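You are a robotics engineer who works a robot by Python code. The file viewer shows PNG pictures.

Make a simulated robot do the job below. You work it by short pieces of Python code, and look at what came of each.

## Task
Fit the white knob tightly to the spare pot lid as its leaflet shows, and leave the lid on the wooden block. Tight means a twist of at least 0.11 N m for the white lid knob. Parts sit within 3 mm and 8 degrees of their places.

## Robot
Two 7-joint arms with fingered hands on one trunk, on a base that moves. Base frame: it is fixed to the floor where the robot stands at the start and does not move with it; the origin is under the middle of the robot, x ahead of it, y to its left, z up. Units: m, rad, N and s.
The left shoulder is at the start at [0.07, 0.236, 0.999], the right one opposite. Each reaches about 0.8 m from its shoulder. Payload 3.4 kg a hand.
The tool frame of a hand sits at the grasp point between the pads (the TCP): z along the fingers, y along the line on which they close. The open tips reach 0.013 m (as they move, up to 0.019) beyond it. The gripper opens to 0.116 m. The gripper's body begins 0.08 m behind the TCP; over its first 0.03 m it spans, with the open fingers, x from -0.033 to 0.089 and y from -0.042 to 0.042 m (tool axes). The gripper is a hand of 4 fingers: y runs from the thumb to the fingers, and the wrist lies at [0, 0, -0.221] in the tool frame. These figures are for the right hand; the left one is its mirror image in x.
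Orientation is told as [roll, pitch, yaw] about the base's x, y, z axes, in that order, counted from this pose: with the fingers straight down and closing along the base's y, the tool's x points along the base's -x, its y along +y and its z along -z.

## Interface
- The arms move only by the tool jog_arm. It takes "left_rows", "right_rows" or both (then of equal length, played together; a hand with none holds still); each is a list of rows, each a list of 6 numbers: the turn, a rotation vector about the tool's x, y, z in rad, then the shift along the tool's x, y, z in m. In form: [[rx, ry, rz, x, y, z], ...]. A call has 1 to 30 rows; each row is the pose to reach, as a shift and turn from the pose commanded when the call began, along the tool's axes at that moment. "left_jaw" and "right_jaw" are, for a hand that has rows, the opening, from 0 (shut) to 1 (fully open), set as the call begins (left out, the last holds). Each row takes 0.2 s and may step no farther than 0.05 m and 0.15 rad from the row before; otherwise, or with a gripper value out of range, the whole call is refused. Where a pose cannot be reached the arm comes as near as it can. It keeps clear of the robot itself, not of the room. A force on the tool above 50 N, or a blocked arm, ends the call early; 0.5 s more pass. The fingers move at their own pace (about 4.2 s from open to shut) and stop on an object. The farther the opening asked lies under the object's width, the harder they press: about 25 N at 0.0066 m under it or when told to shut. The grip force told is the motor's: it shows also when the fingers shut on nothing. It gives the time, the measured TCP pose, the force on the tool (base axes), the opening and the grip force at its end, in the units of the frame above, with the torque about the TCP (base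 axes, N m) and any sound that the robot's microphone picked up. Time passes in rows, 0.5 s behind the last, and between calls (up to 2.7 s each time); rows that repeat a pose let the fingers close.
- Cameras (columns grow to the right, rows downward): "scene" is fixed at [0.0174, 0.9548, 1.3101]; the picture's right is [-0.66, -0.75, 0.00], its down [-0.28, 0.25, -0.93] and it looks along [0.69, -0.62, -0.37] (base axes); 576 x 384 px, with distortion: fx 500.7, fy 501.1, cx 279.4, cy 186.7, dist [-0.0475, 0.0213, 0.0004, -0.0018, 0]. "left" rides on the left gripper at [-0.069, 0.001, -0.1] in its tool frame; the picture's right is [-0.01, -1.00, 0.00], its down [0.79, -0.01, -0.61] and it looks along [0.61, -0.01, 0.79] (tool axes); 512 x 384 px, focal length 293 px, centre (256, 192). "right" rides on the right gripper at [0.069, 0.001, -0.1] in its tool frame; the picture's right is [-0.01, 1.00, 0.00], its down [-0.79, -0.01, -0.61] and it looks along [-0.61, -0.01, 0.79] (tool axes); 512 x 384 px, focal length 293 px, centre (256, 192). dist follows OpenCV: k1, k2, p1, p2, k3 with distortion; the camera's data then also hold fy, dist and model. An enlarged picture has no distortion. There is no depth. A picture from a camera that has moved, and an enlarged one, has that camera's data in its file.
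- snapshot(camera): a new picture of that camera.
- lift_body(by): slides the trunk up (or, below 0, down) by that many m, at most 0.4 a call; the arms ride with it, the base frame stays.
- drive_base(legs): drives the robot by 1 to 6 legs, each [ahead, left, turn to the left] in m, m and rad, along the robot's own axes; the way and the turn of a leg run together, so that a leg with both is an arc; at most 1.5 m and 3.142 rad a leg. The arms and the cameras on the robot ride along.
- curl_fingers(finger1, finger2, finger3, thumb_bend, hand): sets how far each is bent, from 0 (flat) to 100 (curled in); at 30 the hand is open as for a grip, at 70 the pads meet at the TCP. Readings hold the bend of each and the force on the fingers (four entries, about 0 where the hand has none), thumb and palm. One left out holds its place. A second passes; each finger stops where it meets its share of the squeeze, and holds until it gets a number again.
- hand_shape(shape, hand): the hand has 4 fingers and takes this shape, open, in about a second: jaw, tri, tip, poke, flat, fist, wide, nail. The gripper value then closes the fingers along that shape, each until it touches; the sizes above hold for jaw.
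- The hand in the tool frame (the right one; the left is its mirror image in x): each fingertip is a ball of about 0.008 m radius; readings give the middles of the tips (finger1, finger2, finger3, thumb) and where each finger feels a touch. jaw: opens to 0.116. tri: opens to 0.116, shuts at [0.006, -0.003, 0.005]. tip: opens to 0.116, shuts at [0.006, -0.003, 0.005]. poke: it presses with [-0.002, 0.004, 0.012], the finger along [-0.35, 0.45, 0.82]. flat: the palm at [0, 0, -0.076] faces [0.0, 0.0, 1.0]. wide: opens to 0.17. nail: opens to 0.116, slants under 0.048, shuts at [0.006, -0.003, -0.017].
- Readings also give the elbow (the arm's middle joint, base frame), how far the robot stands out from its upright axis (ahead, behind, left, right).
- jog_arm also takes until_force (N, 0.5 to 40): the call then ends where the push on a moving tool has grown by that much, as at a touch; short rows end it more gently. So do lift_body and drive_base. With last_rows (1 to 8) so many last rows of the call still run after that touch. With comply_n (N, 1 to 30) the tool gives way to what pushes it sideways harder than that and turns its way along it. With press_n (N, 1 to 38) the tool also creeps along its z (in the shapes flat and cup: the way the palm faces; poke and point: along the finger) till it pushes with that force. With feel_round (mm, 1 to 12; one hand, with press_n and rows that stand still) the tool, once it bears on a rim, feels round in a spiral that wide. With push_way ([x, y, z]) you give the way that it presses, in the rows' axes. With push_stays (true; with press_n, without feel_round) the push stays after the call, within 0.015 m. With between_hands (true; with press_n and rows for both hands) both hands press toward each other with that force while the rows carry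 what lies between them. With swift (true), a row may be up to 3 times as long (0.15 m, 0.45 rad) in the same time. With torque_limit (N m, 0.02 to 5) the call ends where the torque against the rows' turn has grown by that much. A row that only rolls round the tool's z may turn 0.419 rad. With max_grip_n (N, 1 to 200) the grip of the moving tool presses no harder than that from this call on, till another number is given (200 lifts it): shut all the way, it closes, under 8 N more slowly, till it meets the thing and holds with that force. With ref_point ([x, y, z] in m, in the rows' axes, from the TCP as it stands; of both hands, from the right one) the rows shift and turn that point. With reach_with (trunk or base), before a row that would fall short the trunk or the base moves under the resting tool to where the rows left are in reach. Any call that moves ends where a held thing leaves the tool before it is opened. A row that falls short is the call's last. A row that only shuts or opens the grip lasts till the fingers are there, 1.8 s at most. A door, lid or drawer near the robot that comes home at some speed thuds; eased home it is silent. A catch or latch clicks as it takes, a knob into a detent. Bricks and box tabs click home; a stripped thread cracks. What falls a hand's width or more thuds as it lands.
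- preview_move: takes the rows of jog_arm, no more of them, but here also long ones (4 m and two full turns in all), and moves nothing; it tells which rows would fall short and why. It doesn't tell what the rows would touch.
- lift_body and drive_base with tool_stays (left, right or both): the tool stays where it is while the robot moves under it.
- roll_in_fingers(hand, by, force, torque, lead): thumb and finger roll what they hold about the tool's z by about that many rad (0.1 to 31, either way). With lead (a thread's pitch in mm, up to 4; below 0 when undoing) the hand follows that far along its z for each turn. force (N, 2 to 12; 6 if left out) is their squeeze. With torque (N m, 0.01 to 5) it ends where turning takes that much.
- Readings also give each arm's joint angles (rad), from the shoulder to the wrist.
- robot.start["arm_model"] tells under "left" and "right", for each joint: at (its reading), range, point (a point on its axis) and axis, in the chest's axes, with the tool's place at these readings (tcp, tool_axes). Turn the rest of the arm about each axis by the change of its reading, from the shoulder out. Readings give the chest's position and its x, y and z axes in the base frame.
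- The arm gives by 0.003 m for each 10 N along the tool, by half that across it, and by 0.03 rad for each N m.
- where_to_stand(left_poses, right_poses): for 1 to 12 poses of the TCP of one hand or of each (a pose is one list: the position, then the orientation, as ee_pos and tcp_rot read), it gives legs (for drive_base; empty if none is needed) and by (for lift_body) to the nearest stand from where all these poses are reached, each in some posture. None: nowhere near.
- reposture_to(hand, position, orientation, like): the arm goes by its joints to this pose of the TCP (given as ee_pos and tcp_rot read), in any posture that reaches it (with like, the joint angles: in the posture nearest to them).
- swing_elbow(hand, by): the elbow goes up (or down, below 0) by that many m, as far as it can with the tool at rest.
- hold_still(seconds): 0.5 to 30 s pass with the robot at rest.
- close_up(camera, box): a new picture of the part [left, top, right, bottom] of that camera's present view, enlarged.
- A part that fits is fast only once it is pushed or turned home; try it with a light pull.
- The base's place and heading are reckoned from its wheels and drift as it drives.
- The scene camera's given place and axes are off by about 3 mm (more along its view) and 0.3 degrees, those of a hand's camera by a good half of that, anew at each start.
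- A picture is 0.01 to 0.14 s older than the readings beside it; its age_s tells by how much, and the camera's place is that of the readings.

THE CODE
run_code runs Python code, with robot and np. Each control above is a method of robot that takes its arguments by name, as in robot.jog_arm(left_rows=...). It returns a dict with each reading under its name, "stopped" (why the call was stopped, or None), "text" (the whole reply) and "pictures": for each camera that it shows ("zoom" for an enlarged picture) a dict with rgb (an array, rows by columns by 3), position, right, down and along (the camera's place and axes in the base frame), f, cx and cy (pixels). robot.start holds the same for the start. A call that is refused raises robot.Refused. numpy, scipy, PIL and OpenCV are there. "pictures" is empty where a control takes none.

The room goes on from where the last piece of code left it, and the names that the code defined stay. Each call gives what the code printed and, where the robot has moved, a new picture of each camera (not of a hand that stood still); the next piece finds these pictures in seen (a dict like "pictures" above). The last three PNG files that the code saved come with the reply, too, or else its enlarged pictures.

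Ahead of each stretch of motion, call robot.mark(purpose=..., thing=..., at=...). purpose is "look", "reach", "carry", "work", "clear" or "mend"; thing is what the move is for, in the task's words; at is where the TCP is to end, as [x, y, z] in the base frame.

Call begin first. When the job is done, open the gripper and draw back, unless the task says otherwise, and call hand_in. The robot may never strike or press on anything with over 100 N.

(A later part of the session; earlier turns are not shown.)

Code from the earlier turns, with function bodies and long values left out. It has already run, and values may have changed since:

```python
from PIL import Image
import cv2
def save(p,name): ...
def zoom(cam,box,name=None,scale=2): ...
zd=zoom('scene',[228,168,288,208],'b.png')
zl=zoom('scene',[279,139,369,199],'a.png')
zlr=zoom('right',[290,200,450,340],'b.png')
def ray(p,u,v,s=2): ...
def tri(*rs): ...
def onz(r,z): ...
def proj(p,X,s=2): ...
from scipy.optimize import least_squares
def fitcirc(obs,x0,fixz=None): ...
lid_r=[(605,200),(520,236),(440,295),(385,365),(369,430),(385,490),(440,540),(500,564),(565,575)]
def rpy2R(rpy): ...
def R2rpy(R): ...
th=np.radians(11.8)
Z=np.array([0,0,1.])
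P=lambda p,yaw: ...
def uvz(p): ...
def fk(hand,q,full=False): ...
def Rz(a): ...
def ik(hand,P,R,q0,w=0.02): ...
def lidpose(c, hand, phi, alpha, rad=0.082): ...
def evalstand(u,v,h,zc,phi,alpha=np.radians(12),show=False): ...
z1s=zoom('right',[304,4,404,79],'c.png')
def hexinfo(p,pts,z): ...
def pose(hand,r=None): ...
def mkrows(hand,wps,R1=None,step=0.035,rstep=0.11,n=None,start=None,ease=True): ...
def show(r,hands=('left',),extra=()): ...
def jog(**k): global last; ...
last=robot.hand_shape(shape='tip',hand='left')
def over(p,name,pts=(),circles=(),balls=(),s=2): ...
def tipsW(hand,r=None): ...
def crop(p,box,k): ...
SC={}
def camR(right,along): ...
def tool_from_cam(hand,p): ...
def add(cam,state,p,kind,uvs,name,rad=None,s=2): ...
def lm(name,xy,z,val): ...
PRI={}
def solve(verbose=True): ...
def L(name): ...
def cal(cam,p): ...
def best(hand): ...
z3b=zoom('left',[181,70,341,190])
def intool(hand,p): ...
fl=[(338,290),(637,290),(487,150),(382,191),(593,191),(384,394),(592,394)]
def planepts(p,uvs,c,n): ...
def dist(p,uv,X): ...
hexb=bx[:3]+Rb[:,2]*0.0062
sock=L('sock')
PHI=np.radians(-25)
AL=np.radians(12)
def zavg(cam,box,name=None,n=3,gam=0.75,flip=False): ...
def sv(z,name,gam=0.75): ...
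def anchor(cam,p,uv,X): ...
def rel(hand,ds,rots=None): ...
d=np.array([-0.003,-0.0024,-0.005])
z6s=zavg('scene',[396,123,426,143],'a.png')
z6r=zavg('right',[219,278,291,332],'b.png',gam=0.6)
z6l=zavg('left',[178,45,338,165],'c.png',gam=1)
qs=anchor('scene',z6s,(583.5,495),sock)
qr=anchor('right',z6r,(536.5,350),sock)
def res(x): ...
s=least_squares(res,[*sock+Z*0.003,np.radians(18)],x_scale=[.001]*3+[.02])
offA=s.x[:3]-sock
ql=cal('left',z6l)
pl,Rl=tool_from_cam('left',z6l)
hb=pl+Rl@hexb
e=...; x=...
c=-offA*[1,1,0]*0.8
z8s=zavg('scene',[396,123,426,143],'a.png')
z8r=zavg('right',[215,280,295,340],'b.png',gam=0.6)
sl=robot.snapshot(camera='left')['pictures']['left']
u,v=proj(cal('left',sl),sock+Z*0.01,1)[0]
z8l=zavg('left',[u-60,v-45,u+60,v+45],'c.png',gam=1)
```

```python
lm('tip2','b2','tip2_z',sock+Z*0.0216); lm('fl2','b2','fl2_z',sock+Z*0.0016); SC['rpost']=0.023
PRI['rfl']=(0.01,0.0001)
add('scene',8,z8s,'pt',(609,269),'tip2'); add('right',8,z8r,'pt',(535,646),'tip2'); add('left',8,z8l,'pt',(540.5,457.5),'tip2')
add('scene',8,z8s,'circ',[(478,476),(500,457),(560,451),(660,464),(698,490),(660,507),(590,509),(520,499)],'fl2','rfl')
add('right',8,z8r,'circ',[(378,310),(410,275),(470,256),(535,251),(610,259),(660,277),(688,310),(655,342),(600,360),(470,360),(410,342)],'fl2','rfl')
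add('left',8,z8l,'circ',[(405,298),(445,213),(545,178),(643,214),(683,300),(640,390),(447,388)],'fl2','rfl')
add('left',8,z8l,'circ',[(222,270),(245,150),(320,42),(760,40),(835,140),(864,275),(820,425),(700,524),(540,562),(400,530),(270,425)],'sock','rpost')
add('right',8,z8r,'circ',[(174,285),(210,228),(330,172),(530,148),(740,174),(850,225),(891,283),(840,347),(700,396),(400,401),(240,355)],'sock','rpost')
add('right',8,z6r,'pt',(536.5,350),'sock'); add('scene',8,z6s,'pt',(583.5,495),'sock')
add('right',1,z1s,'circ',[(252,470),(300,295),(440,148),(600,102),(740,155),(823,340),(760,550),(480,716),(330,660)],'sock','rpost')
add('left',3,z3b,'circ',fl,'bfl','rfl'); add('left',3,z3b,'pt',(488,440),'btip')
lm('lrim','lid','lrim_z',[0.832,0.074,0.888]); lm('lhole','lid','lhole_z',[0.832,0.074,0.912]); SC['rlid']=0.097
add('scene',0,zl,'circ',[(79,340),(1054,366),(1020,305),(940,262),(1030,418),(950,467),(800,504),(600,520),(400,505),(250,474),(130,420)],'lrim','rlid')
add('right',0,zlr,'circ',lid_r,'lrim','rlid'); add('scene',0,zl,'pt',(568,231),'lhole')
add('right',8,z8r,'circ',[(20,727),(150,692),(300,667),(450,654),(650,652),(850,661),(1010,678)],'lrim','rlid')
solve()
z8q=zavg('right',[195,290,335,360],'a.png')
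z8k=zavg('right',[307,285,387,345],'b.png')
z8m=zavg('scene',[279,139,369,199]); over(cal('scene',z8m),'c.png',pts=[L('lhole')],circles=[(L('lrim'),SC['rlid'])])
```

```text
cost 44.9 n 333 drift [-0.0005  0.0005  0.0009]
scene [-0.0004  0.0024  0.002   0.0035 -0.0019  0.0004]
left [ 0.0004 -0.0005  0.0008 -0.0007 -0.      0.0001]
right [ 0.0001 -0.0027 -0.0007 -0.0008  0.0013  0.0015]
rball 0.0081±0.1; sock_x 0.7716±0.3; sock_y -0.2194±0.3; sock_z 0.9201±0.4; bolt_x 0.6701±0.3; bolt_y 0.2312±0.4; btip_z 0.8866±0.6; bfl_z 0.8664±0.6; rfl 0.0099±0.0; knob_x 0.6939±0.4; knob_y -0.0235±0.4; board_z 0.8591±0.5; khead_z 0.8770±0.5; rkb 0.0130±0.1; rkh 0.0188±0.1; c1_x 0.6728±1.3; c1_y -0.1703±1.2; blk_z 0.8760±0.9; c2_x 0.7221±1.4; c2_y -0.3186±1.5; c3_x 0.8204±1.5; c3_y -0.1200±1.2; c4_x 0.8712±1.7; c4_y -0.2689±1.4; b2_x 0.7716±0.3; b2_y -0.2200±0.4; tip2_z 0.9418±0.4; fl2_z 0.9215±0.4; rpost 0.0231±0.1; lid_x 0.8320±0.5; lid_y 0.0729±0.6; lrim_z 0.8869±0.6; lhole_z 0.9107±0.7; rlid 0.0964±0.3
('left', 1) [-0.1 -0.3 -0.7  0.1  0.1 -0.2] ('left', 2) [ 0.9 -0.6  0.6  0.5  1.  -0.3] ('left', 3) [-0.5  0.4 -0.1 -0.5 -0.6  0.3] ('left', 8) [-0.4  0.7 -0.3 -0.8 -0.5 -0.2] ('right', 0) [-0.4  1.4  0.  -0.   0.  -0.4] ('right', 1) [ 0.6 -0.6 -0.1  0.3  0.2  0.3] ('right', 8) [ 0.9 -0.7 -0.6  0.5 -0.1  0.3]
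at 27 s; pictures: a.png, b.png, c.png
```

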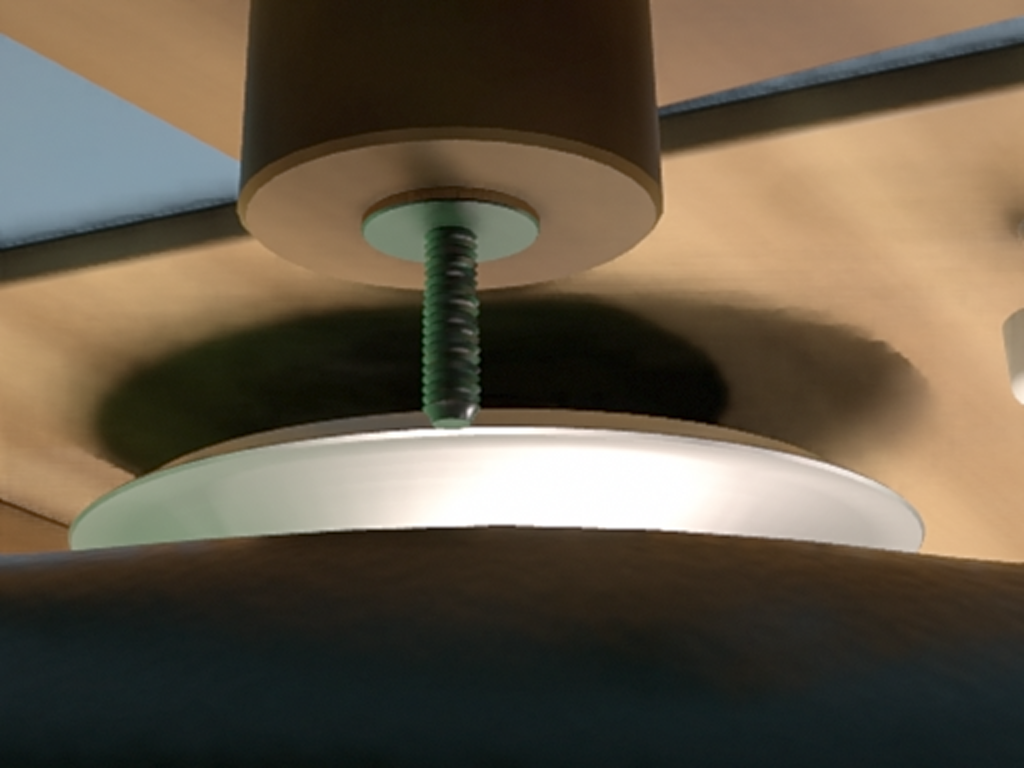

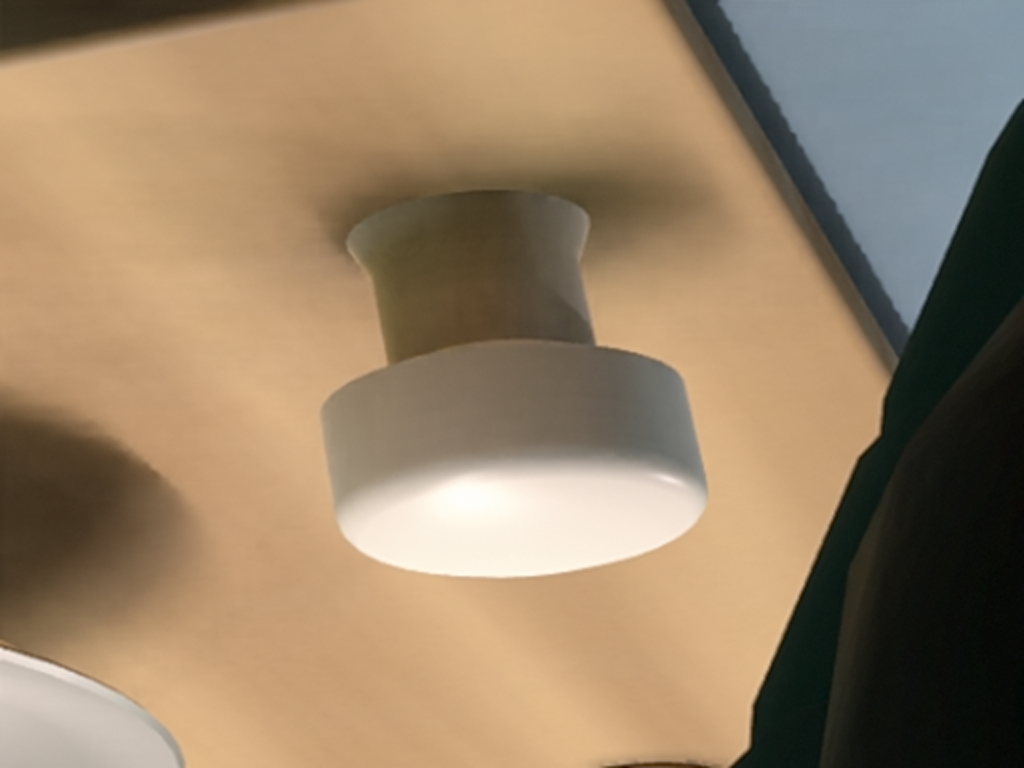

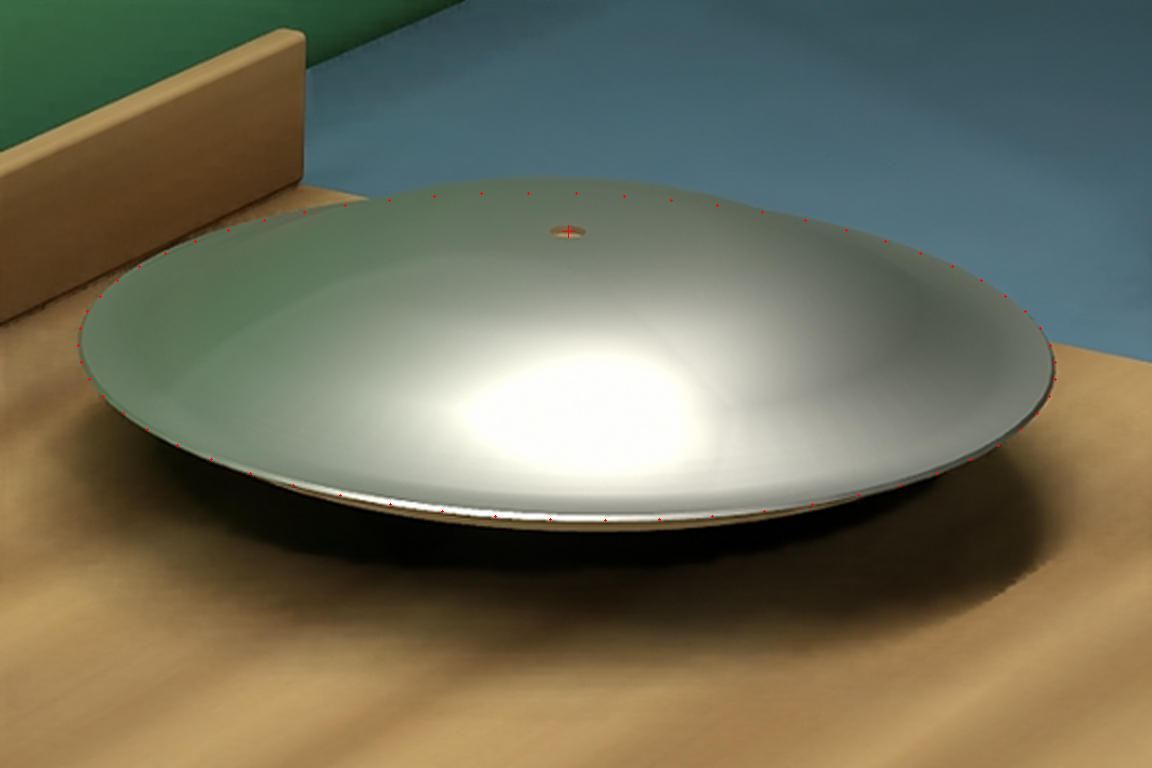

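```python
lidc=L('lrim')
pL,RLl=lidpose(lidc+Z*0.003,'left',PHI,AL,rad=0.102); pR,RRl=lidpose(lidc+Z*0.004,'right',PHI,AL,rad=0.102)
aL=Rz(th+PHI)@np.array([0,1.,0]); bL=np.cross(aL,Z)
p0R=pose('right')[0]
rowsL=mkrows('left',[pL-aL*0.06+Z*0.085,pL+aL*0.003+Z*0.04,pL],RLl,n=18,start=best('left'))
rowsR=mkrows('right',[p0R+aL*0.03+Z*0.045,p0R+aL*0.14+Z*0.068,pR-aL*0.03+Z*0.075,pR-aL*0.003+Z*0.025,pR],RRl,n=18,start=best('right'))
print(pL,pR)
pv=robot.preview_move(left_rows=rowsL,right_rows=rowsR); print(pv['text'])
if 'every row is in reach' in pv['text']:
    robot.mark(purpose='reach',thing='spare pot lid',at=[float(x) for x in pR])
    r=jog(left_rows=rowsL,right_rows=rowsR,left_jaw=0.85,right_jaw=0.85,max_grip_n=200)
```

```text
[0.8596 0.1903 0.886 ] [ 0.8045 -0.0445  0.887 ]
every row is in reach
left fingertips at the last pose, as now bent (base frame): [[0.82, 0.217, 0.877], [0.812, 0.181, 0.884], [0.895, 0.162, 0.884], [0.903, 0.198, 0.877]]
right fingertips at the last pose, as now bent (base frame): [[0.737, -0.045, 0.878], [0.745, -0.009, 0.886], [0.874, -0.039, 0.887], [0.865, -0.076, 0.879]]
t 31.8 stopped None
left pos [0.8583, 0.1906, 0.885] rot [0.002, 0.206, 1.343] F [-0.5, -0.2, 0.5] M [0.0, -0.02, 0.03] gap 0.099 grip 0.0
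   tips [[-0.0189, 0.057, 0.0054], [0.0195, 0.0565, 0.005], [0.0194, -0.0573, 0.0053], [-0.0188, -0.056, 0.0054]] ff [0.0, 0.0, 0.0, 0.0, 0.0, 0.0] q [1.604, 0.785, -1.826, 1.031, -1.223, 1.389, -0.042]
right pos [0.806, -0.0423, 0.8874] rot [-0.004, -0.211, 1.34] F [0.1, 0.0, 0.7] M [-0.01, 0.02, -0.02] gap 0.0977 grip 0.1
   tips [[0.0189, 0.0568, 0.005], [-0.0188, 0.0574, 0.0051], [-0.0189, -0.0566, 0.0045], [0.0189, -0.0575, 0.0049]] ff [0.1, 0.0, 0.0, 0.0, 0.0, 0.0] q [1.628, -0.026, -1.847, 1.096, -1.342, 1.147, 1.316]
  > left joints allow a turn about the tool's z of: [2.967, -3.142]
  > right joints allow a turn about the tool's z of: [1.745, -4.189]
at 32 s; pictures: scene, right, left
```

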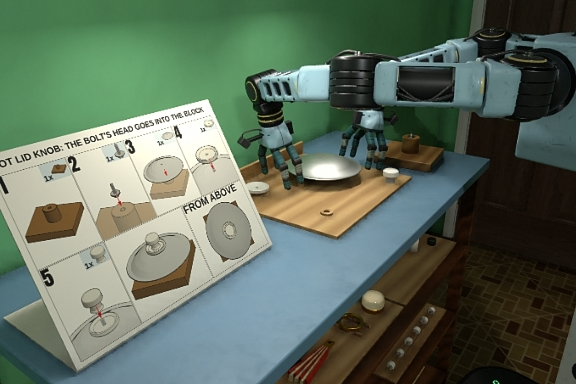

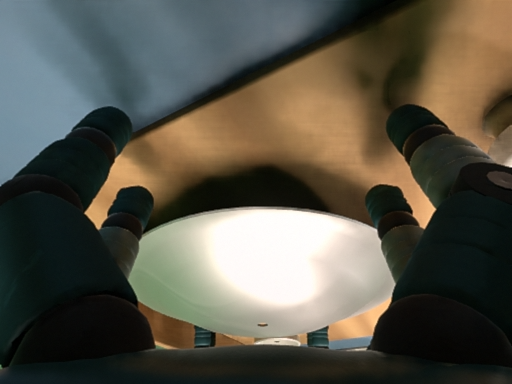

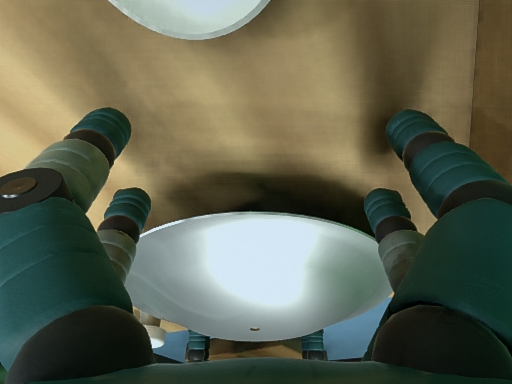

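```python
st9=last; seen9=dict(seen)
z9l=zavg('left',[116,160,396,370],'a.png',gam=1)
z9r=zavg('right',[116,160,396,370],'b.png',gam=1)
z9lh=zavg('left',[225,306,285,351]); z9rh=zavg('right',[233,302,293,347]); z9d=zavg('left',[100,0,280,135])
def side(zs,name,gam=1):
    ims=[cv2.resize((255*(np.asarray(z['rgb'],float)/255)**gam).astype('uint8'),None,fx=1,fy=1) for z in zs]
    Image.fromarray(np.hstack(ims)).save(name)
side([z9lh,z9rh,z9d],'c.png')
```

```text
at 32 s; pictures: a.png, b.png, c.png
```

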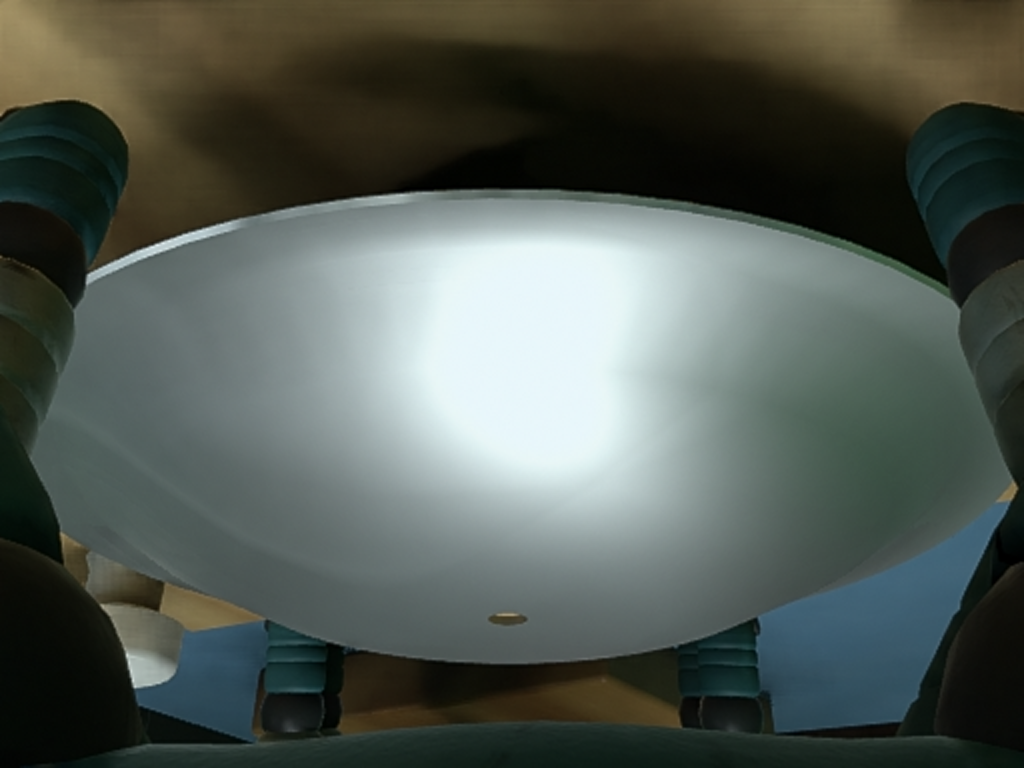

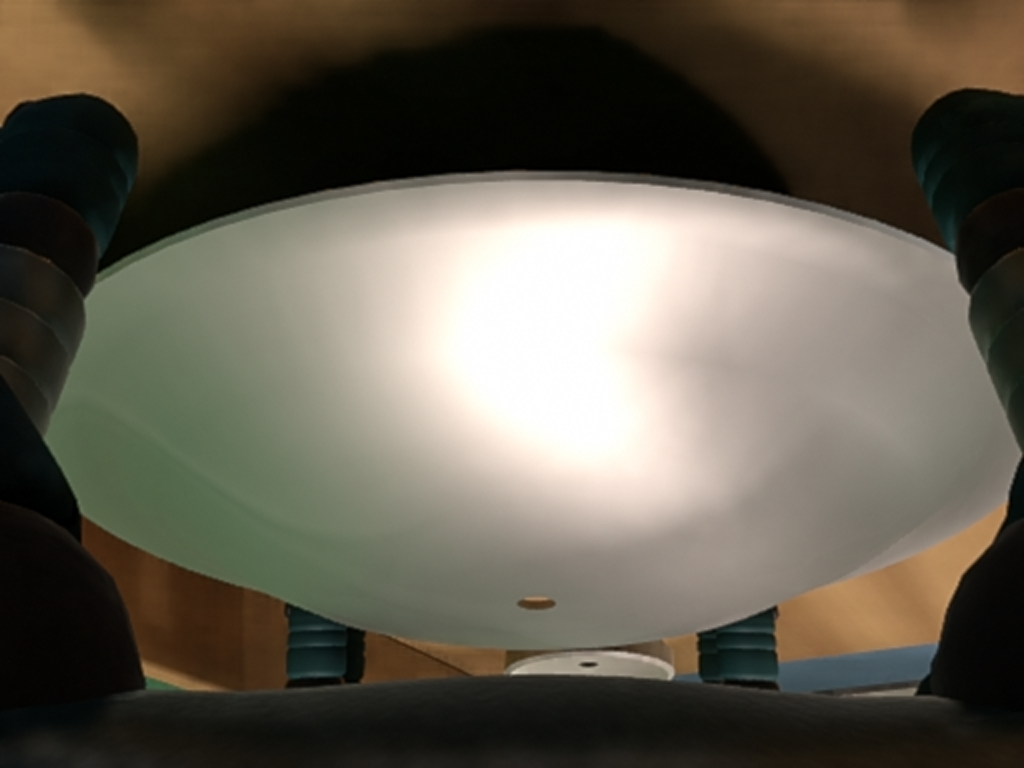

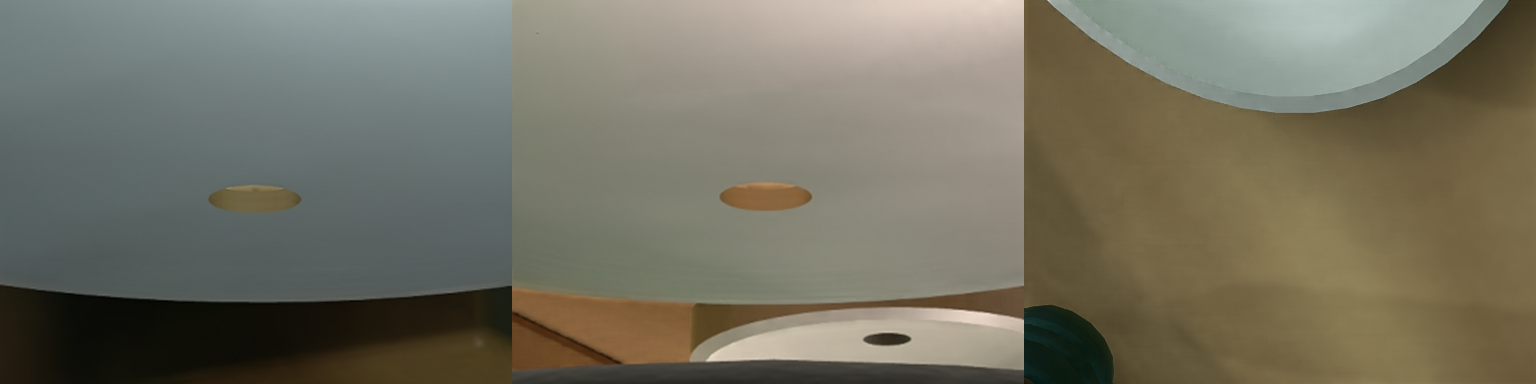

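```python
add('left',9,z9lh,'pt',(254.7,198.7),'lhole',s=1); add('right',9,z9rh,'pt',(766-512,196.7),'lhole',s=1)
add('left',9,z9l,'circ',[(92,275),(200,232),(350,201),(500,192),(650,201),(800,233),(940,288)],'lrim','rlid')
add('right',9,z9r,'circ',[(105,272),(250,212),(400,182),(540,174),(700,184),(850,217),(945,252)],'lrim','rlid')
lm('drim','disc','drim_z',[0.856,0.272,0.877]); lm('dhole','disc','dhole_z',[0.856,0.272,0.874]); lm('dstand','dst','board_z',[0.856,0.272,0.86]); SC['rdisc']=0.029; SC['rdst']=0.016
lm('dlow','disc','dlow_z',[0.856,0.272,0.871])
add('scene',0,zd,'circ',[(345,312),(420,278),(555,261),(690,281),(760,312),(789,350),(760,393),(680,427),(555,441),(450,435),(392,421)],'drim','rdisc')
add('scene',0,zd,'circ',[(420,478),(550,489),(680,474),(750,447)],'dlow','rdisc')
add('scene',0,zd,'pt',(551,373),'dhole'); add('right',9,z9rh,'pt',(887-512,339),'dhole',s=1)
add('scene',0,zd,'circ',[(435,525),(480,537),(540,542),(600,535),(650,515),(668,492)],'dstand','rdst')
add('left',9,z9d,'circ',[(u-1024,v) for u,v in [(1048,1),(1130,63),(1210,100),(1295,113),(1385,95),(1450,57),(1506,1)]],'drim','rdisc',s=1)
add('right',8,z8k,'circ',[(347,243),(380,211),(440,194),(500,190),(560,198),(590,220)],'kbase','rkb')
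add('right',8,z8k,'circ',[(321,410),(350,381),(420,354),(510,340),(600,346),(660,360),(683,380)],'khead','rkh')
solve()
for hd,z,uv in(('left',z9lh,(254.7,198.7)),('right',z9rh,(254,196.7))):
    p,R=tool_from_cam(hd,z); o,d=ray(cal(hd,z),*uv,s=1); p=p+(np.eye(3)-np.outer(d,d))@(L('lhole')-o)
    c=p+R@np.array([0.019 if hd=='left' else -0.019,0,0])-L('lrim'); print(hd,c@aL,c@bL,c[2],R2rpy(R))
```

```text
cost 59.1 n 412 drift [-0.0022 -0.0006  0.0033]
scene [-0.0013  0.0009  0.0014  0.0049 -0.003  -0.0034]
left [-0.0006 -0.0017  0.0029 -0.0006 -0.0002  0.0005]
right [-0.002  -0.0043 -0.     -0.0006  0.0011  0.0014]
rball 0.0081±0.1; sock_x 0.7719±0.3; sock_y -0.2195±0.3; sock_z 0.9204±0.3; bolt_x 0.6700±0.3; bolt_y 0.2311±0.3; btip_z 0.8867±0.5; bfl_z 0.8665±0.5; rfl 0.0099±0.0; knob_x 0.6931±0.3; knob_y -0.0232±0.3; board_z 0.8596±0.4; khead_z 0.8774±0.4; rkb 0.0130±0.1; rkh 0.0188±0.1; c1_x 0.6723±1.3; c1_y -0.1702±1.2; blk_z 0.8764±0.9; c2_x 0.7221±1.4; c2_y -0.3188±1.5; c3_x 0.8204±1.5; c3_y -0.1197±1.2; c4_x 0.8717±1.7; c4_y -0.2689±1.4; b2_x 0.7718±0.3; b2_y -0.2201±0.3; tip2_z 0.9422±0.3; fl2_z 0.9218±0.3; rpost 0.0231±0.1; lid_x 0.8315±0.3; lid_y 0.0735±0.3; lrim_z 0.8876±0.4; lhole_z 0.9111±0.4; rlid 0.0965±0.2; disc_x 0.8580±0.4; disc_y 0.2701±0.5; drim_z 0.8767±0.6; dhole_z 0.8739±0.6; dst_x 0.8569±1.7; dst_y 0.2732±1.0; rdisc 0.0288±0.2; rdst 0.0160±1.0; dlow_z 0.8705±0.6
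('left', 1) [-0.2 -0.2 -0.8 -0.   0.  -0.2] ('left', 2) [ 0.6 -0.5  0.6  0.5  1.  -0.2] ('left', 3) [-0.6  0.5 -0.1 -0.6 -0.7  0.4] ('left', 8) [-0.5  0.5 -0.2 -0.6 -0.6 -0. ] ('left', 9) [ 0.5  0.2 -0.5 -0.3  0.1 -0.4] ('right', 0) [-0.3  1.   0.2 -0.  -0.  -0.1] ('right', 1) [ 0.8 -0.5  0.   0.2  0.4  0.3] ('right', 8) [ 1.  -1.  -1.   0.4  0.2  0.2] ('right', 9) [-0.2 -0.  -0.4  0.5 -0.4 -0.1] 
left 0.09989079431126235 0.0007051548346089771 0.0021439682457695675 [0.0026 0.2048 1.3423]
right -0.09873918797598799 0.0015439919160628347 0.002910881665194709 [-0.0027 -0.2095  1.3412]
at 32 s; pictures: none, as the robot has not moved
```

```python
dL=-aL*0.0114-bL*0.0007-Z*0.0024; dR=aL*0.0102-bL*0.0015-Z*0.0031
r=jog(left_rows=rel('left',[dL*f for f in(0.45,0.8,1)]),right_rows=rel('right',[dR*f for f in(0.45,0.8,1)]))
def mid():
    pr_,Rr_=pose('right'); return [float(x) for x in Rr_.T@(pose('left')[0]-pr_)/2]
r=jog(left_rows=[[0]*6]*7,right_rows=[[0]*6]*7,press_n=9,between_hands=True,ref_point=mid())
z10s=zavg('scene',[260,120,395,210],'a.png')
```

```text
t 32.8 stopped None
left pos [0.8549, 0.1792, 0.8836] rot [0.002, 0.206, 1.343] F [0.0, 0.2, -0.2] M [-0.02, -0.01, 0.01] gap 0.099 grip 0.1
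   tips [[-0.0189, 0.057, 0.0054], [0.0195, 0.0565, 0.005], [0.0194, -0.0573, 0.0053], [-0.0188, -0.056, 0.0054]] ff [0.1, 0.0, 0.0, 0.1, 0.0, 0.0] q [1.611, 0.784, -1.85, 1.066, -1.213, 1.363, -0.012]
right pos [0.8071, -0.0325, 0.885] rot [-0.002, -0.211, 1.34] F [0.6, -0.1, 0.3] M [0.01, -0.01, -0.01] gap 0.0977 grip 0.1
   tips [[0.0189, 0.0568, 0.005], [-0.0188, 0.0574, 0.0051], [-0.0189, -0.0566, 0.0045], [0.0189, -0.0575, 0.0049]] ff [0.0, 0.0, 0.1, 0.1, 0.0, 0.1] q [1.613, -0.07, -1.845, 1.037, -1.34, 1.15, 1.302]
  > left joints allow a turn about the tool's z of: [2.967, -3.142]
  > right joints allow a turn about the tool's z of: [1.745, -4.189]
t 34.9 stopped None
left pos [0.853, 0.1715, 0.8826] rot [0.002, 0.204, 1.349] F [3.6, 7.2, -0.7] M [0.03, 0.03, 0.08] gap 0.099 grip 0.0
   tips [[-0.0189, 0.057, 0.0054], [0.0191, 0.0591, 0.004], [0.019, -0.0591, 0.0034], [-0.0188, -0.056, 0.0054]] ff [0.1, 3.4, 5.0, 0.0, 0.1, 0.0] q [1.618, 0.789, -1.852, 1.101, -1.222, 1.356, 0.021]
right pos [0.8072, -0.0244, 0.8836] rot [-0.002, -0.206, 1.342] F [-2.9, -7.4, -0.8] M [0.01, 0.01, 0.15] gap 0.0987 grip 0.0
   tips [[0.0189, 0.0568, 0.005], [-0.0185, 0.059, 0.0044], [-0.0192, -0.0592, 0.0039], [0.0189, -0.0575, 0.0049]] ff [0.0, 5.5, 3.3, 0.0, 0.0, 0.0] q [1.602, -0.106, -1.841, 0.984, -1.335, 1.161, 1.285]
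  > left_mean force: [1.42, 3.88, -0.25]
  > left_touch: [-, [0.0237, 0.0562, 0.0026], [0.0236, -0.0547, 0.0015], -]
  > right_mean force: [-1.47, -3.87, -0.53]
  > right_touch: [-, [-0.023, 0.0546, 0.0043], [-0.0243, -0.0559, 0.0027], -]
  > left joints allow a turn about the tool's z of: [2.967, -3.142]
  > right joints allow a turn about the tool's z of: [1.745, -4.189]
at 35 s; pictures: scene, right, left, a.png
```

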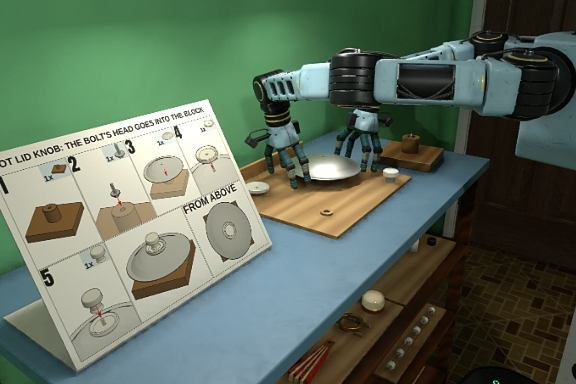

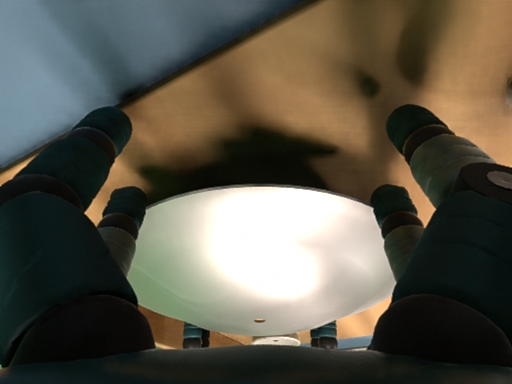

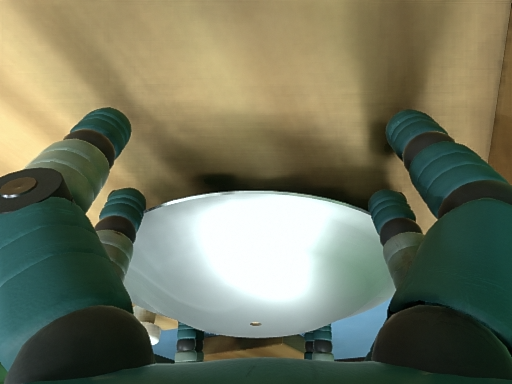

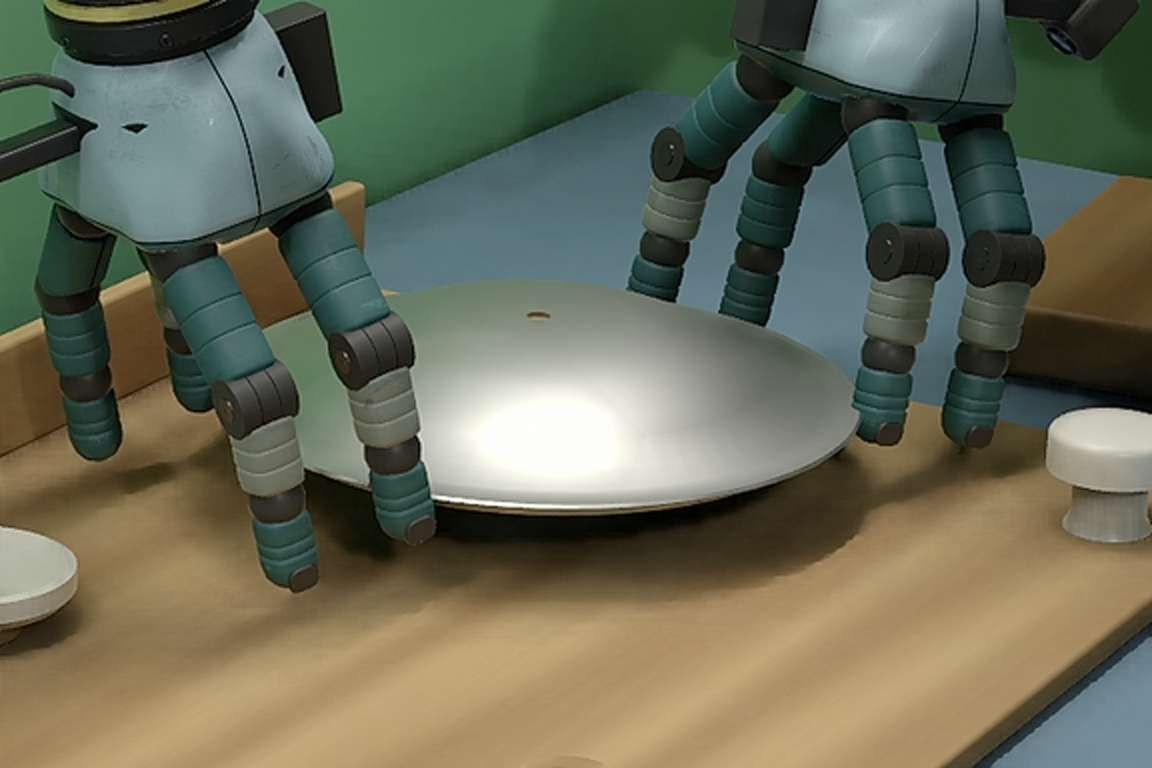

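```python
def both(ds,**k):
    return jog(left_rows=rel('left',ds),right_rows=rel('right',ds),**k)
z10lh=zavg('left',[225,301,285,346]); z10rh=zavg('right',[230,298,290,343])
goal=pose('right')[0]+L('fl2')+Z*0.002-L('lhole')
robot.mark(purpose='carry',thing='spare pot lid',at=[float(x) for x in goal])
r=both([Z*d for d in(0.002,0.005,0.010,0.016,0.022)],press_n=10,between_hands=True,ref_point=mid())
z11s=zavg('scene',[260,120,395,210],'a.png')
z11lh=zavg('left',[225,301,285,346]); z11rh=zavg('right',[230,298,290,343])
side([z10lh,z11lh],'b.png'); side([z10rh,z11rh],'c.png')
```

```text
t 36.5 stopped None
left pos [0.8535, 0.1709, 0.9051] rot [0.004, 0.201, 1.352] F [3.3, 8.8, -0.8] M [0.0, 0.01, 0.1] gap 0.0996 grip 0.1
   tips [[-0.0189, 0.057, 0.0054], [0.0197, 0.0585, 0.0054], [0.0194, -0.0577, 0.0042], [-0.0188, -0.056, 0.0054]] ff [0.0, 4.9, 7.5, 0.0, 0.0, 0.0] q [1.655, 0.799, -1.84, 1.115, -1.222, 1.398, 0.037]
right pos [0.8091, -0.0244, 0.9058] rot [-0.002, -0.206, 1.344] F [-2.7, -9.5, -1.7] M [-0.01, -0.06, 0.16] gap 0.0982 grip 0.0
   tips [[0.0189, 0.0568, 0.005], [-0.0185, 0.059, 0.0044], [-0.0185, -0.0581, 0.0047], [0.0189, -0.0575, 0.0049]] ff [0.0, 7.9, 4.8, 0.0, 0.0, 0.1] q [1.641, -0.098, -1.817, 0.997, -1.321, 1.196, 1.286]
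  > left_touch: [-, [0.0225, 0.0545, 0.0031], [0.0227, -0.0552, 0.0016], -]
  > right_touch: [-, [-0.0231, 0.0557, 0.0027], [-0.023, -0.0558, 0.0029], -]
  > left joints allow a turn about the tool's z of: [2.967, -2.967]
  > right joints allow a turn about the tool's z of: [1.745, -4.189]
at 37 s; pictures: scene, right, left, a.png, b.png, c.png
```

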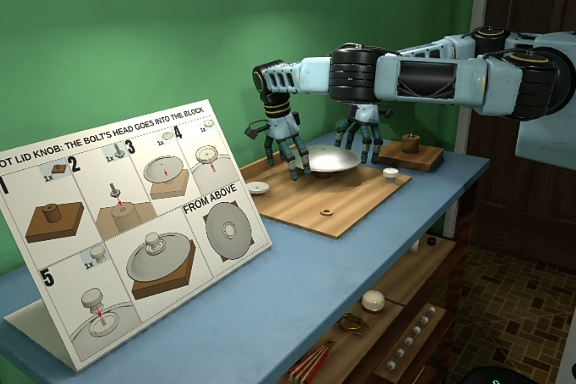

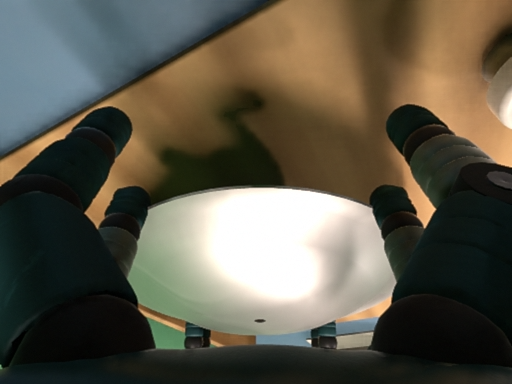

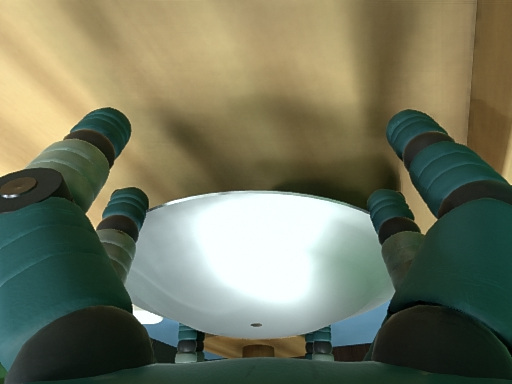

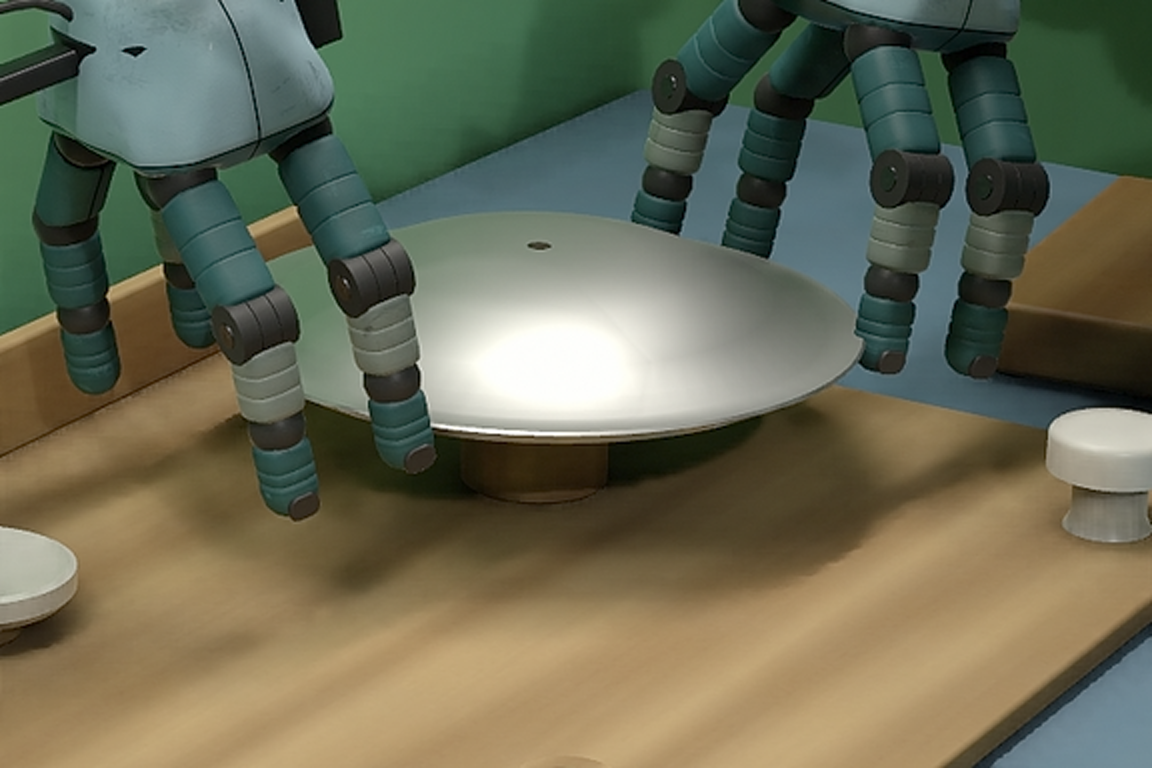

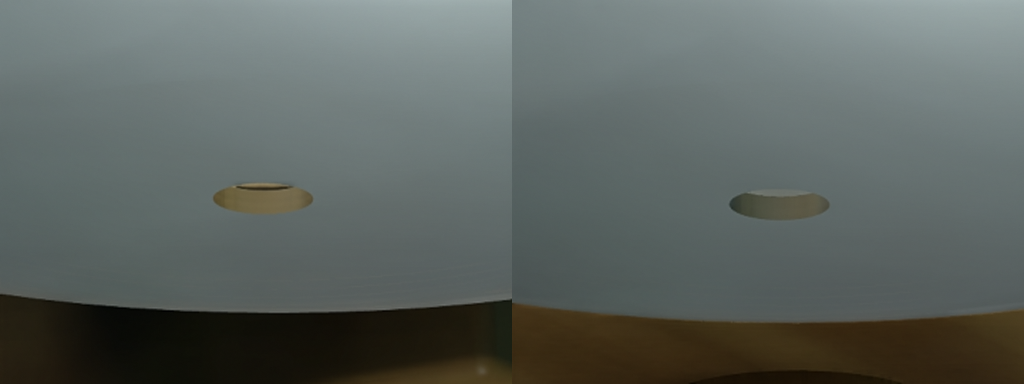

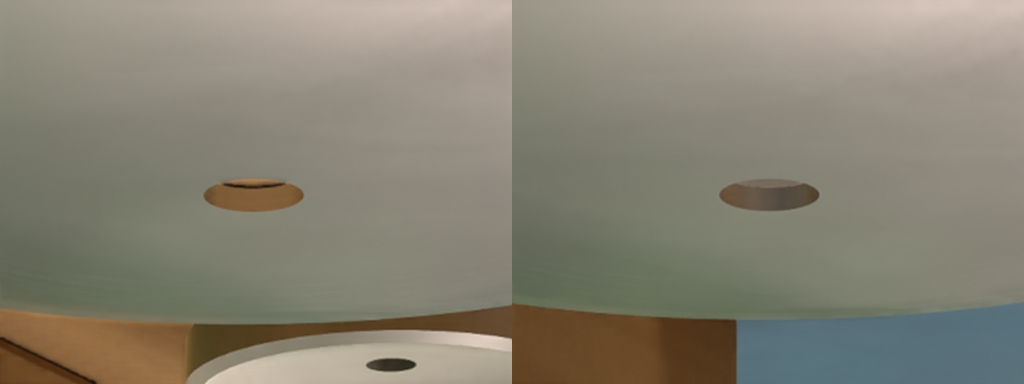

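```python
h,e=tri(ray(cal('left',z11lh),779.5-512,204.5,s=1),ray(cal('right',z11rh),769-512,194.7,s=1),ray(cal('scene',z11s),539.5,245.5)); print(h,e)
D=L('tip2')+Z*0.011-h; Dh=D*[1,1,0]
def pathd(wps,n):
    rows=mkrows('left',wps,np.eye(3),n=n,start=(np.zeros(3),np.eye(3))); return [np.array(q[3:]) for q in rows]
ds=pathd([Dh*0.03+Z*0.022,Dh*0.25+Z*0.048,Dh*0.55+Z*0.054,Dh*0.82+Z*0.053,Dh*0.98+Z*0.033,D],20)
print(np.array(ds))
pv=robot.preview_move(left_rows=rel('left',ds),right_rows=rel('right',ds)); print(pv['text'])
if 'every row is in reach' in pv['text']:
    r=both(ds,press_n=10,between_hands=True,ref_point=mid())
    z12s=zavg('scene',[396,120,426,140],'a.png')
    z12lh=zavg('left',[225,301,285,346]); z12rh=zavg('right',[230,298,290,343])
    side([z12lh,z12rh],'b.png')
    z12w=zavg('scene',[350,100,470,180],'c.png')
```

```text
[0.8322 0.0738 0.9328] [np.float64(0.00019618830055509156), np.float64(0.00038338549928577703), np.float64(0.0002637904865565879)]
[[-0.0005 -0.0025  0.0092]
 [-0.0015 -0.0073  0.02  ]
 [-0.0035 -0.0173  0.0292]
 [-0.0063 -0.0308  0.0364]
 [-0.0096 -0.0466  0.0422]
 [-0.0131 -0.064   0.0465]
 [-0.017  -0.0828  0.0491]
 [-0.021  -0.1024  0.0511]
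 [-0.0252 -0.1226  0.0527]
 [-0.0294 -0.143   0.0537]
 [-0.0336 -0.1634  0.054 ]
 [-0.0377 -0.1836  0.0539]
 [-0.0417 -0.2033  0.0537]
 [-0.0456 -0.2223  0.0534]
 [-0.0493 -0.2402  0.053 ]
 [-0.0527 -0.2567  0.0504]
 [-0.0557 -0.271   0.0449]
 [-0.058  -0.2827  0.0378]
 [-0.0597 -0.2905  0.0292]
 [-0.0604 -0.2939  0.0203]]
every row is in reach
left fingertips at the last pose, as now bent (base frame): [[0.738, -0.094, 0.92], [0.728, -0.13, 0.928], [0.841, -0.156, 0.929], [0.849, -0.12, 0.92]]
right fingertips at the last pose, as now bent (base frame): [[0.687, -0.32, 0.917], [0.693, -0.284, 0.926], [0.807, -0.311, 0.925], [0.797, -0.346, 0.917]]
t 41.2 stopped None
left pos [0.787, -0.1378, 0.9289] rot [0.002, 0.214, 1.345] F [-0.3, -0.3, -0.1] M [0.0, 0.03, -0.01] gap 0.0996 grip 0.1
   tips [[-0.0189, 0.057, 0.0054], [0.0189, 0.0569, 0.0048], [0.0187, -0.0566, 0.0046], [-0.0188, -0.056, 0.0054]] ff [0.1, 0.0, 0.0, 0.0, 0.0, 0.0] q [1.686, 0.321, -1.768, 1.407, -1.288, 1.276, 0.799]
right pos [0.7487, -0.3057, 0.9258] rot [-0.004, -0.211, 1.339] F [0.3, 0.2, -0.3] M [0.0, 0.0, 0.01] gap 0.098 grip 0.1
   tips [[0.0189, 0.0568, 0.005], [-0.0195, 0.057, 0.0054], [-0.0194, -0.0566, 0.0051], [0.0189, -0.0575, 0.0049]] ff [0.0, 0.0, 0.0, 0.0, 0.0, 0.0] q [1.775, 0.939, -1.859, 1.922, -1.422, 1.216, 1.178]
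  > left joints allow a turn about the tool's z of: [3.665, -2.269]
  > right joints allow a turn about the tool's z of: [1.745, -4.189]
at 41 s; pictures: scene, right, left, a.png, b.png, c.png
```

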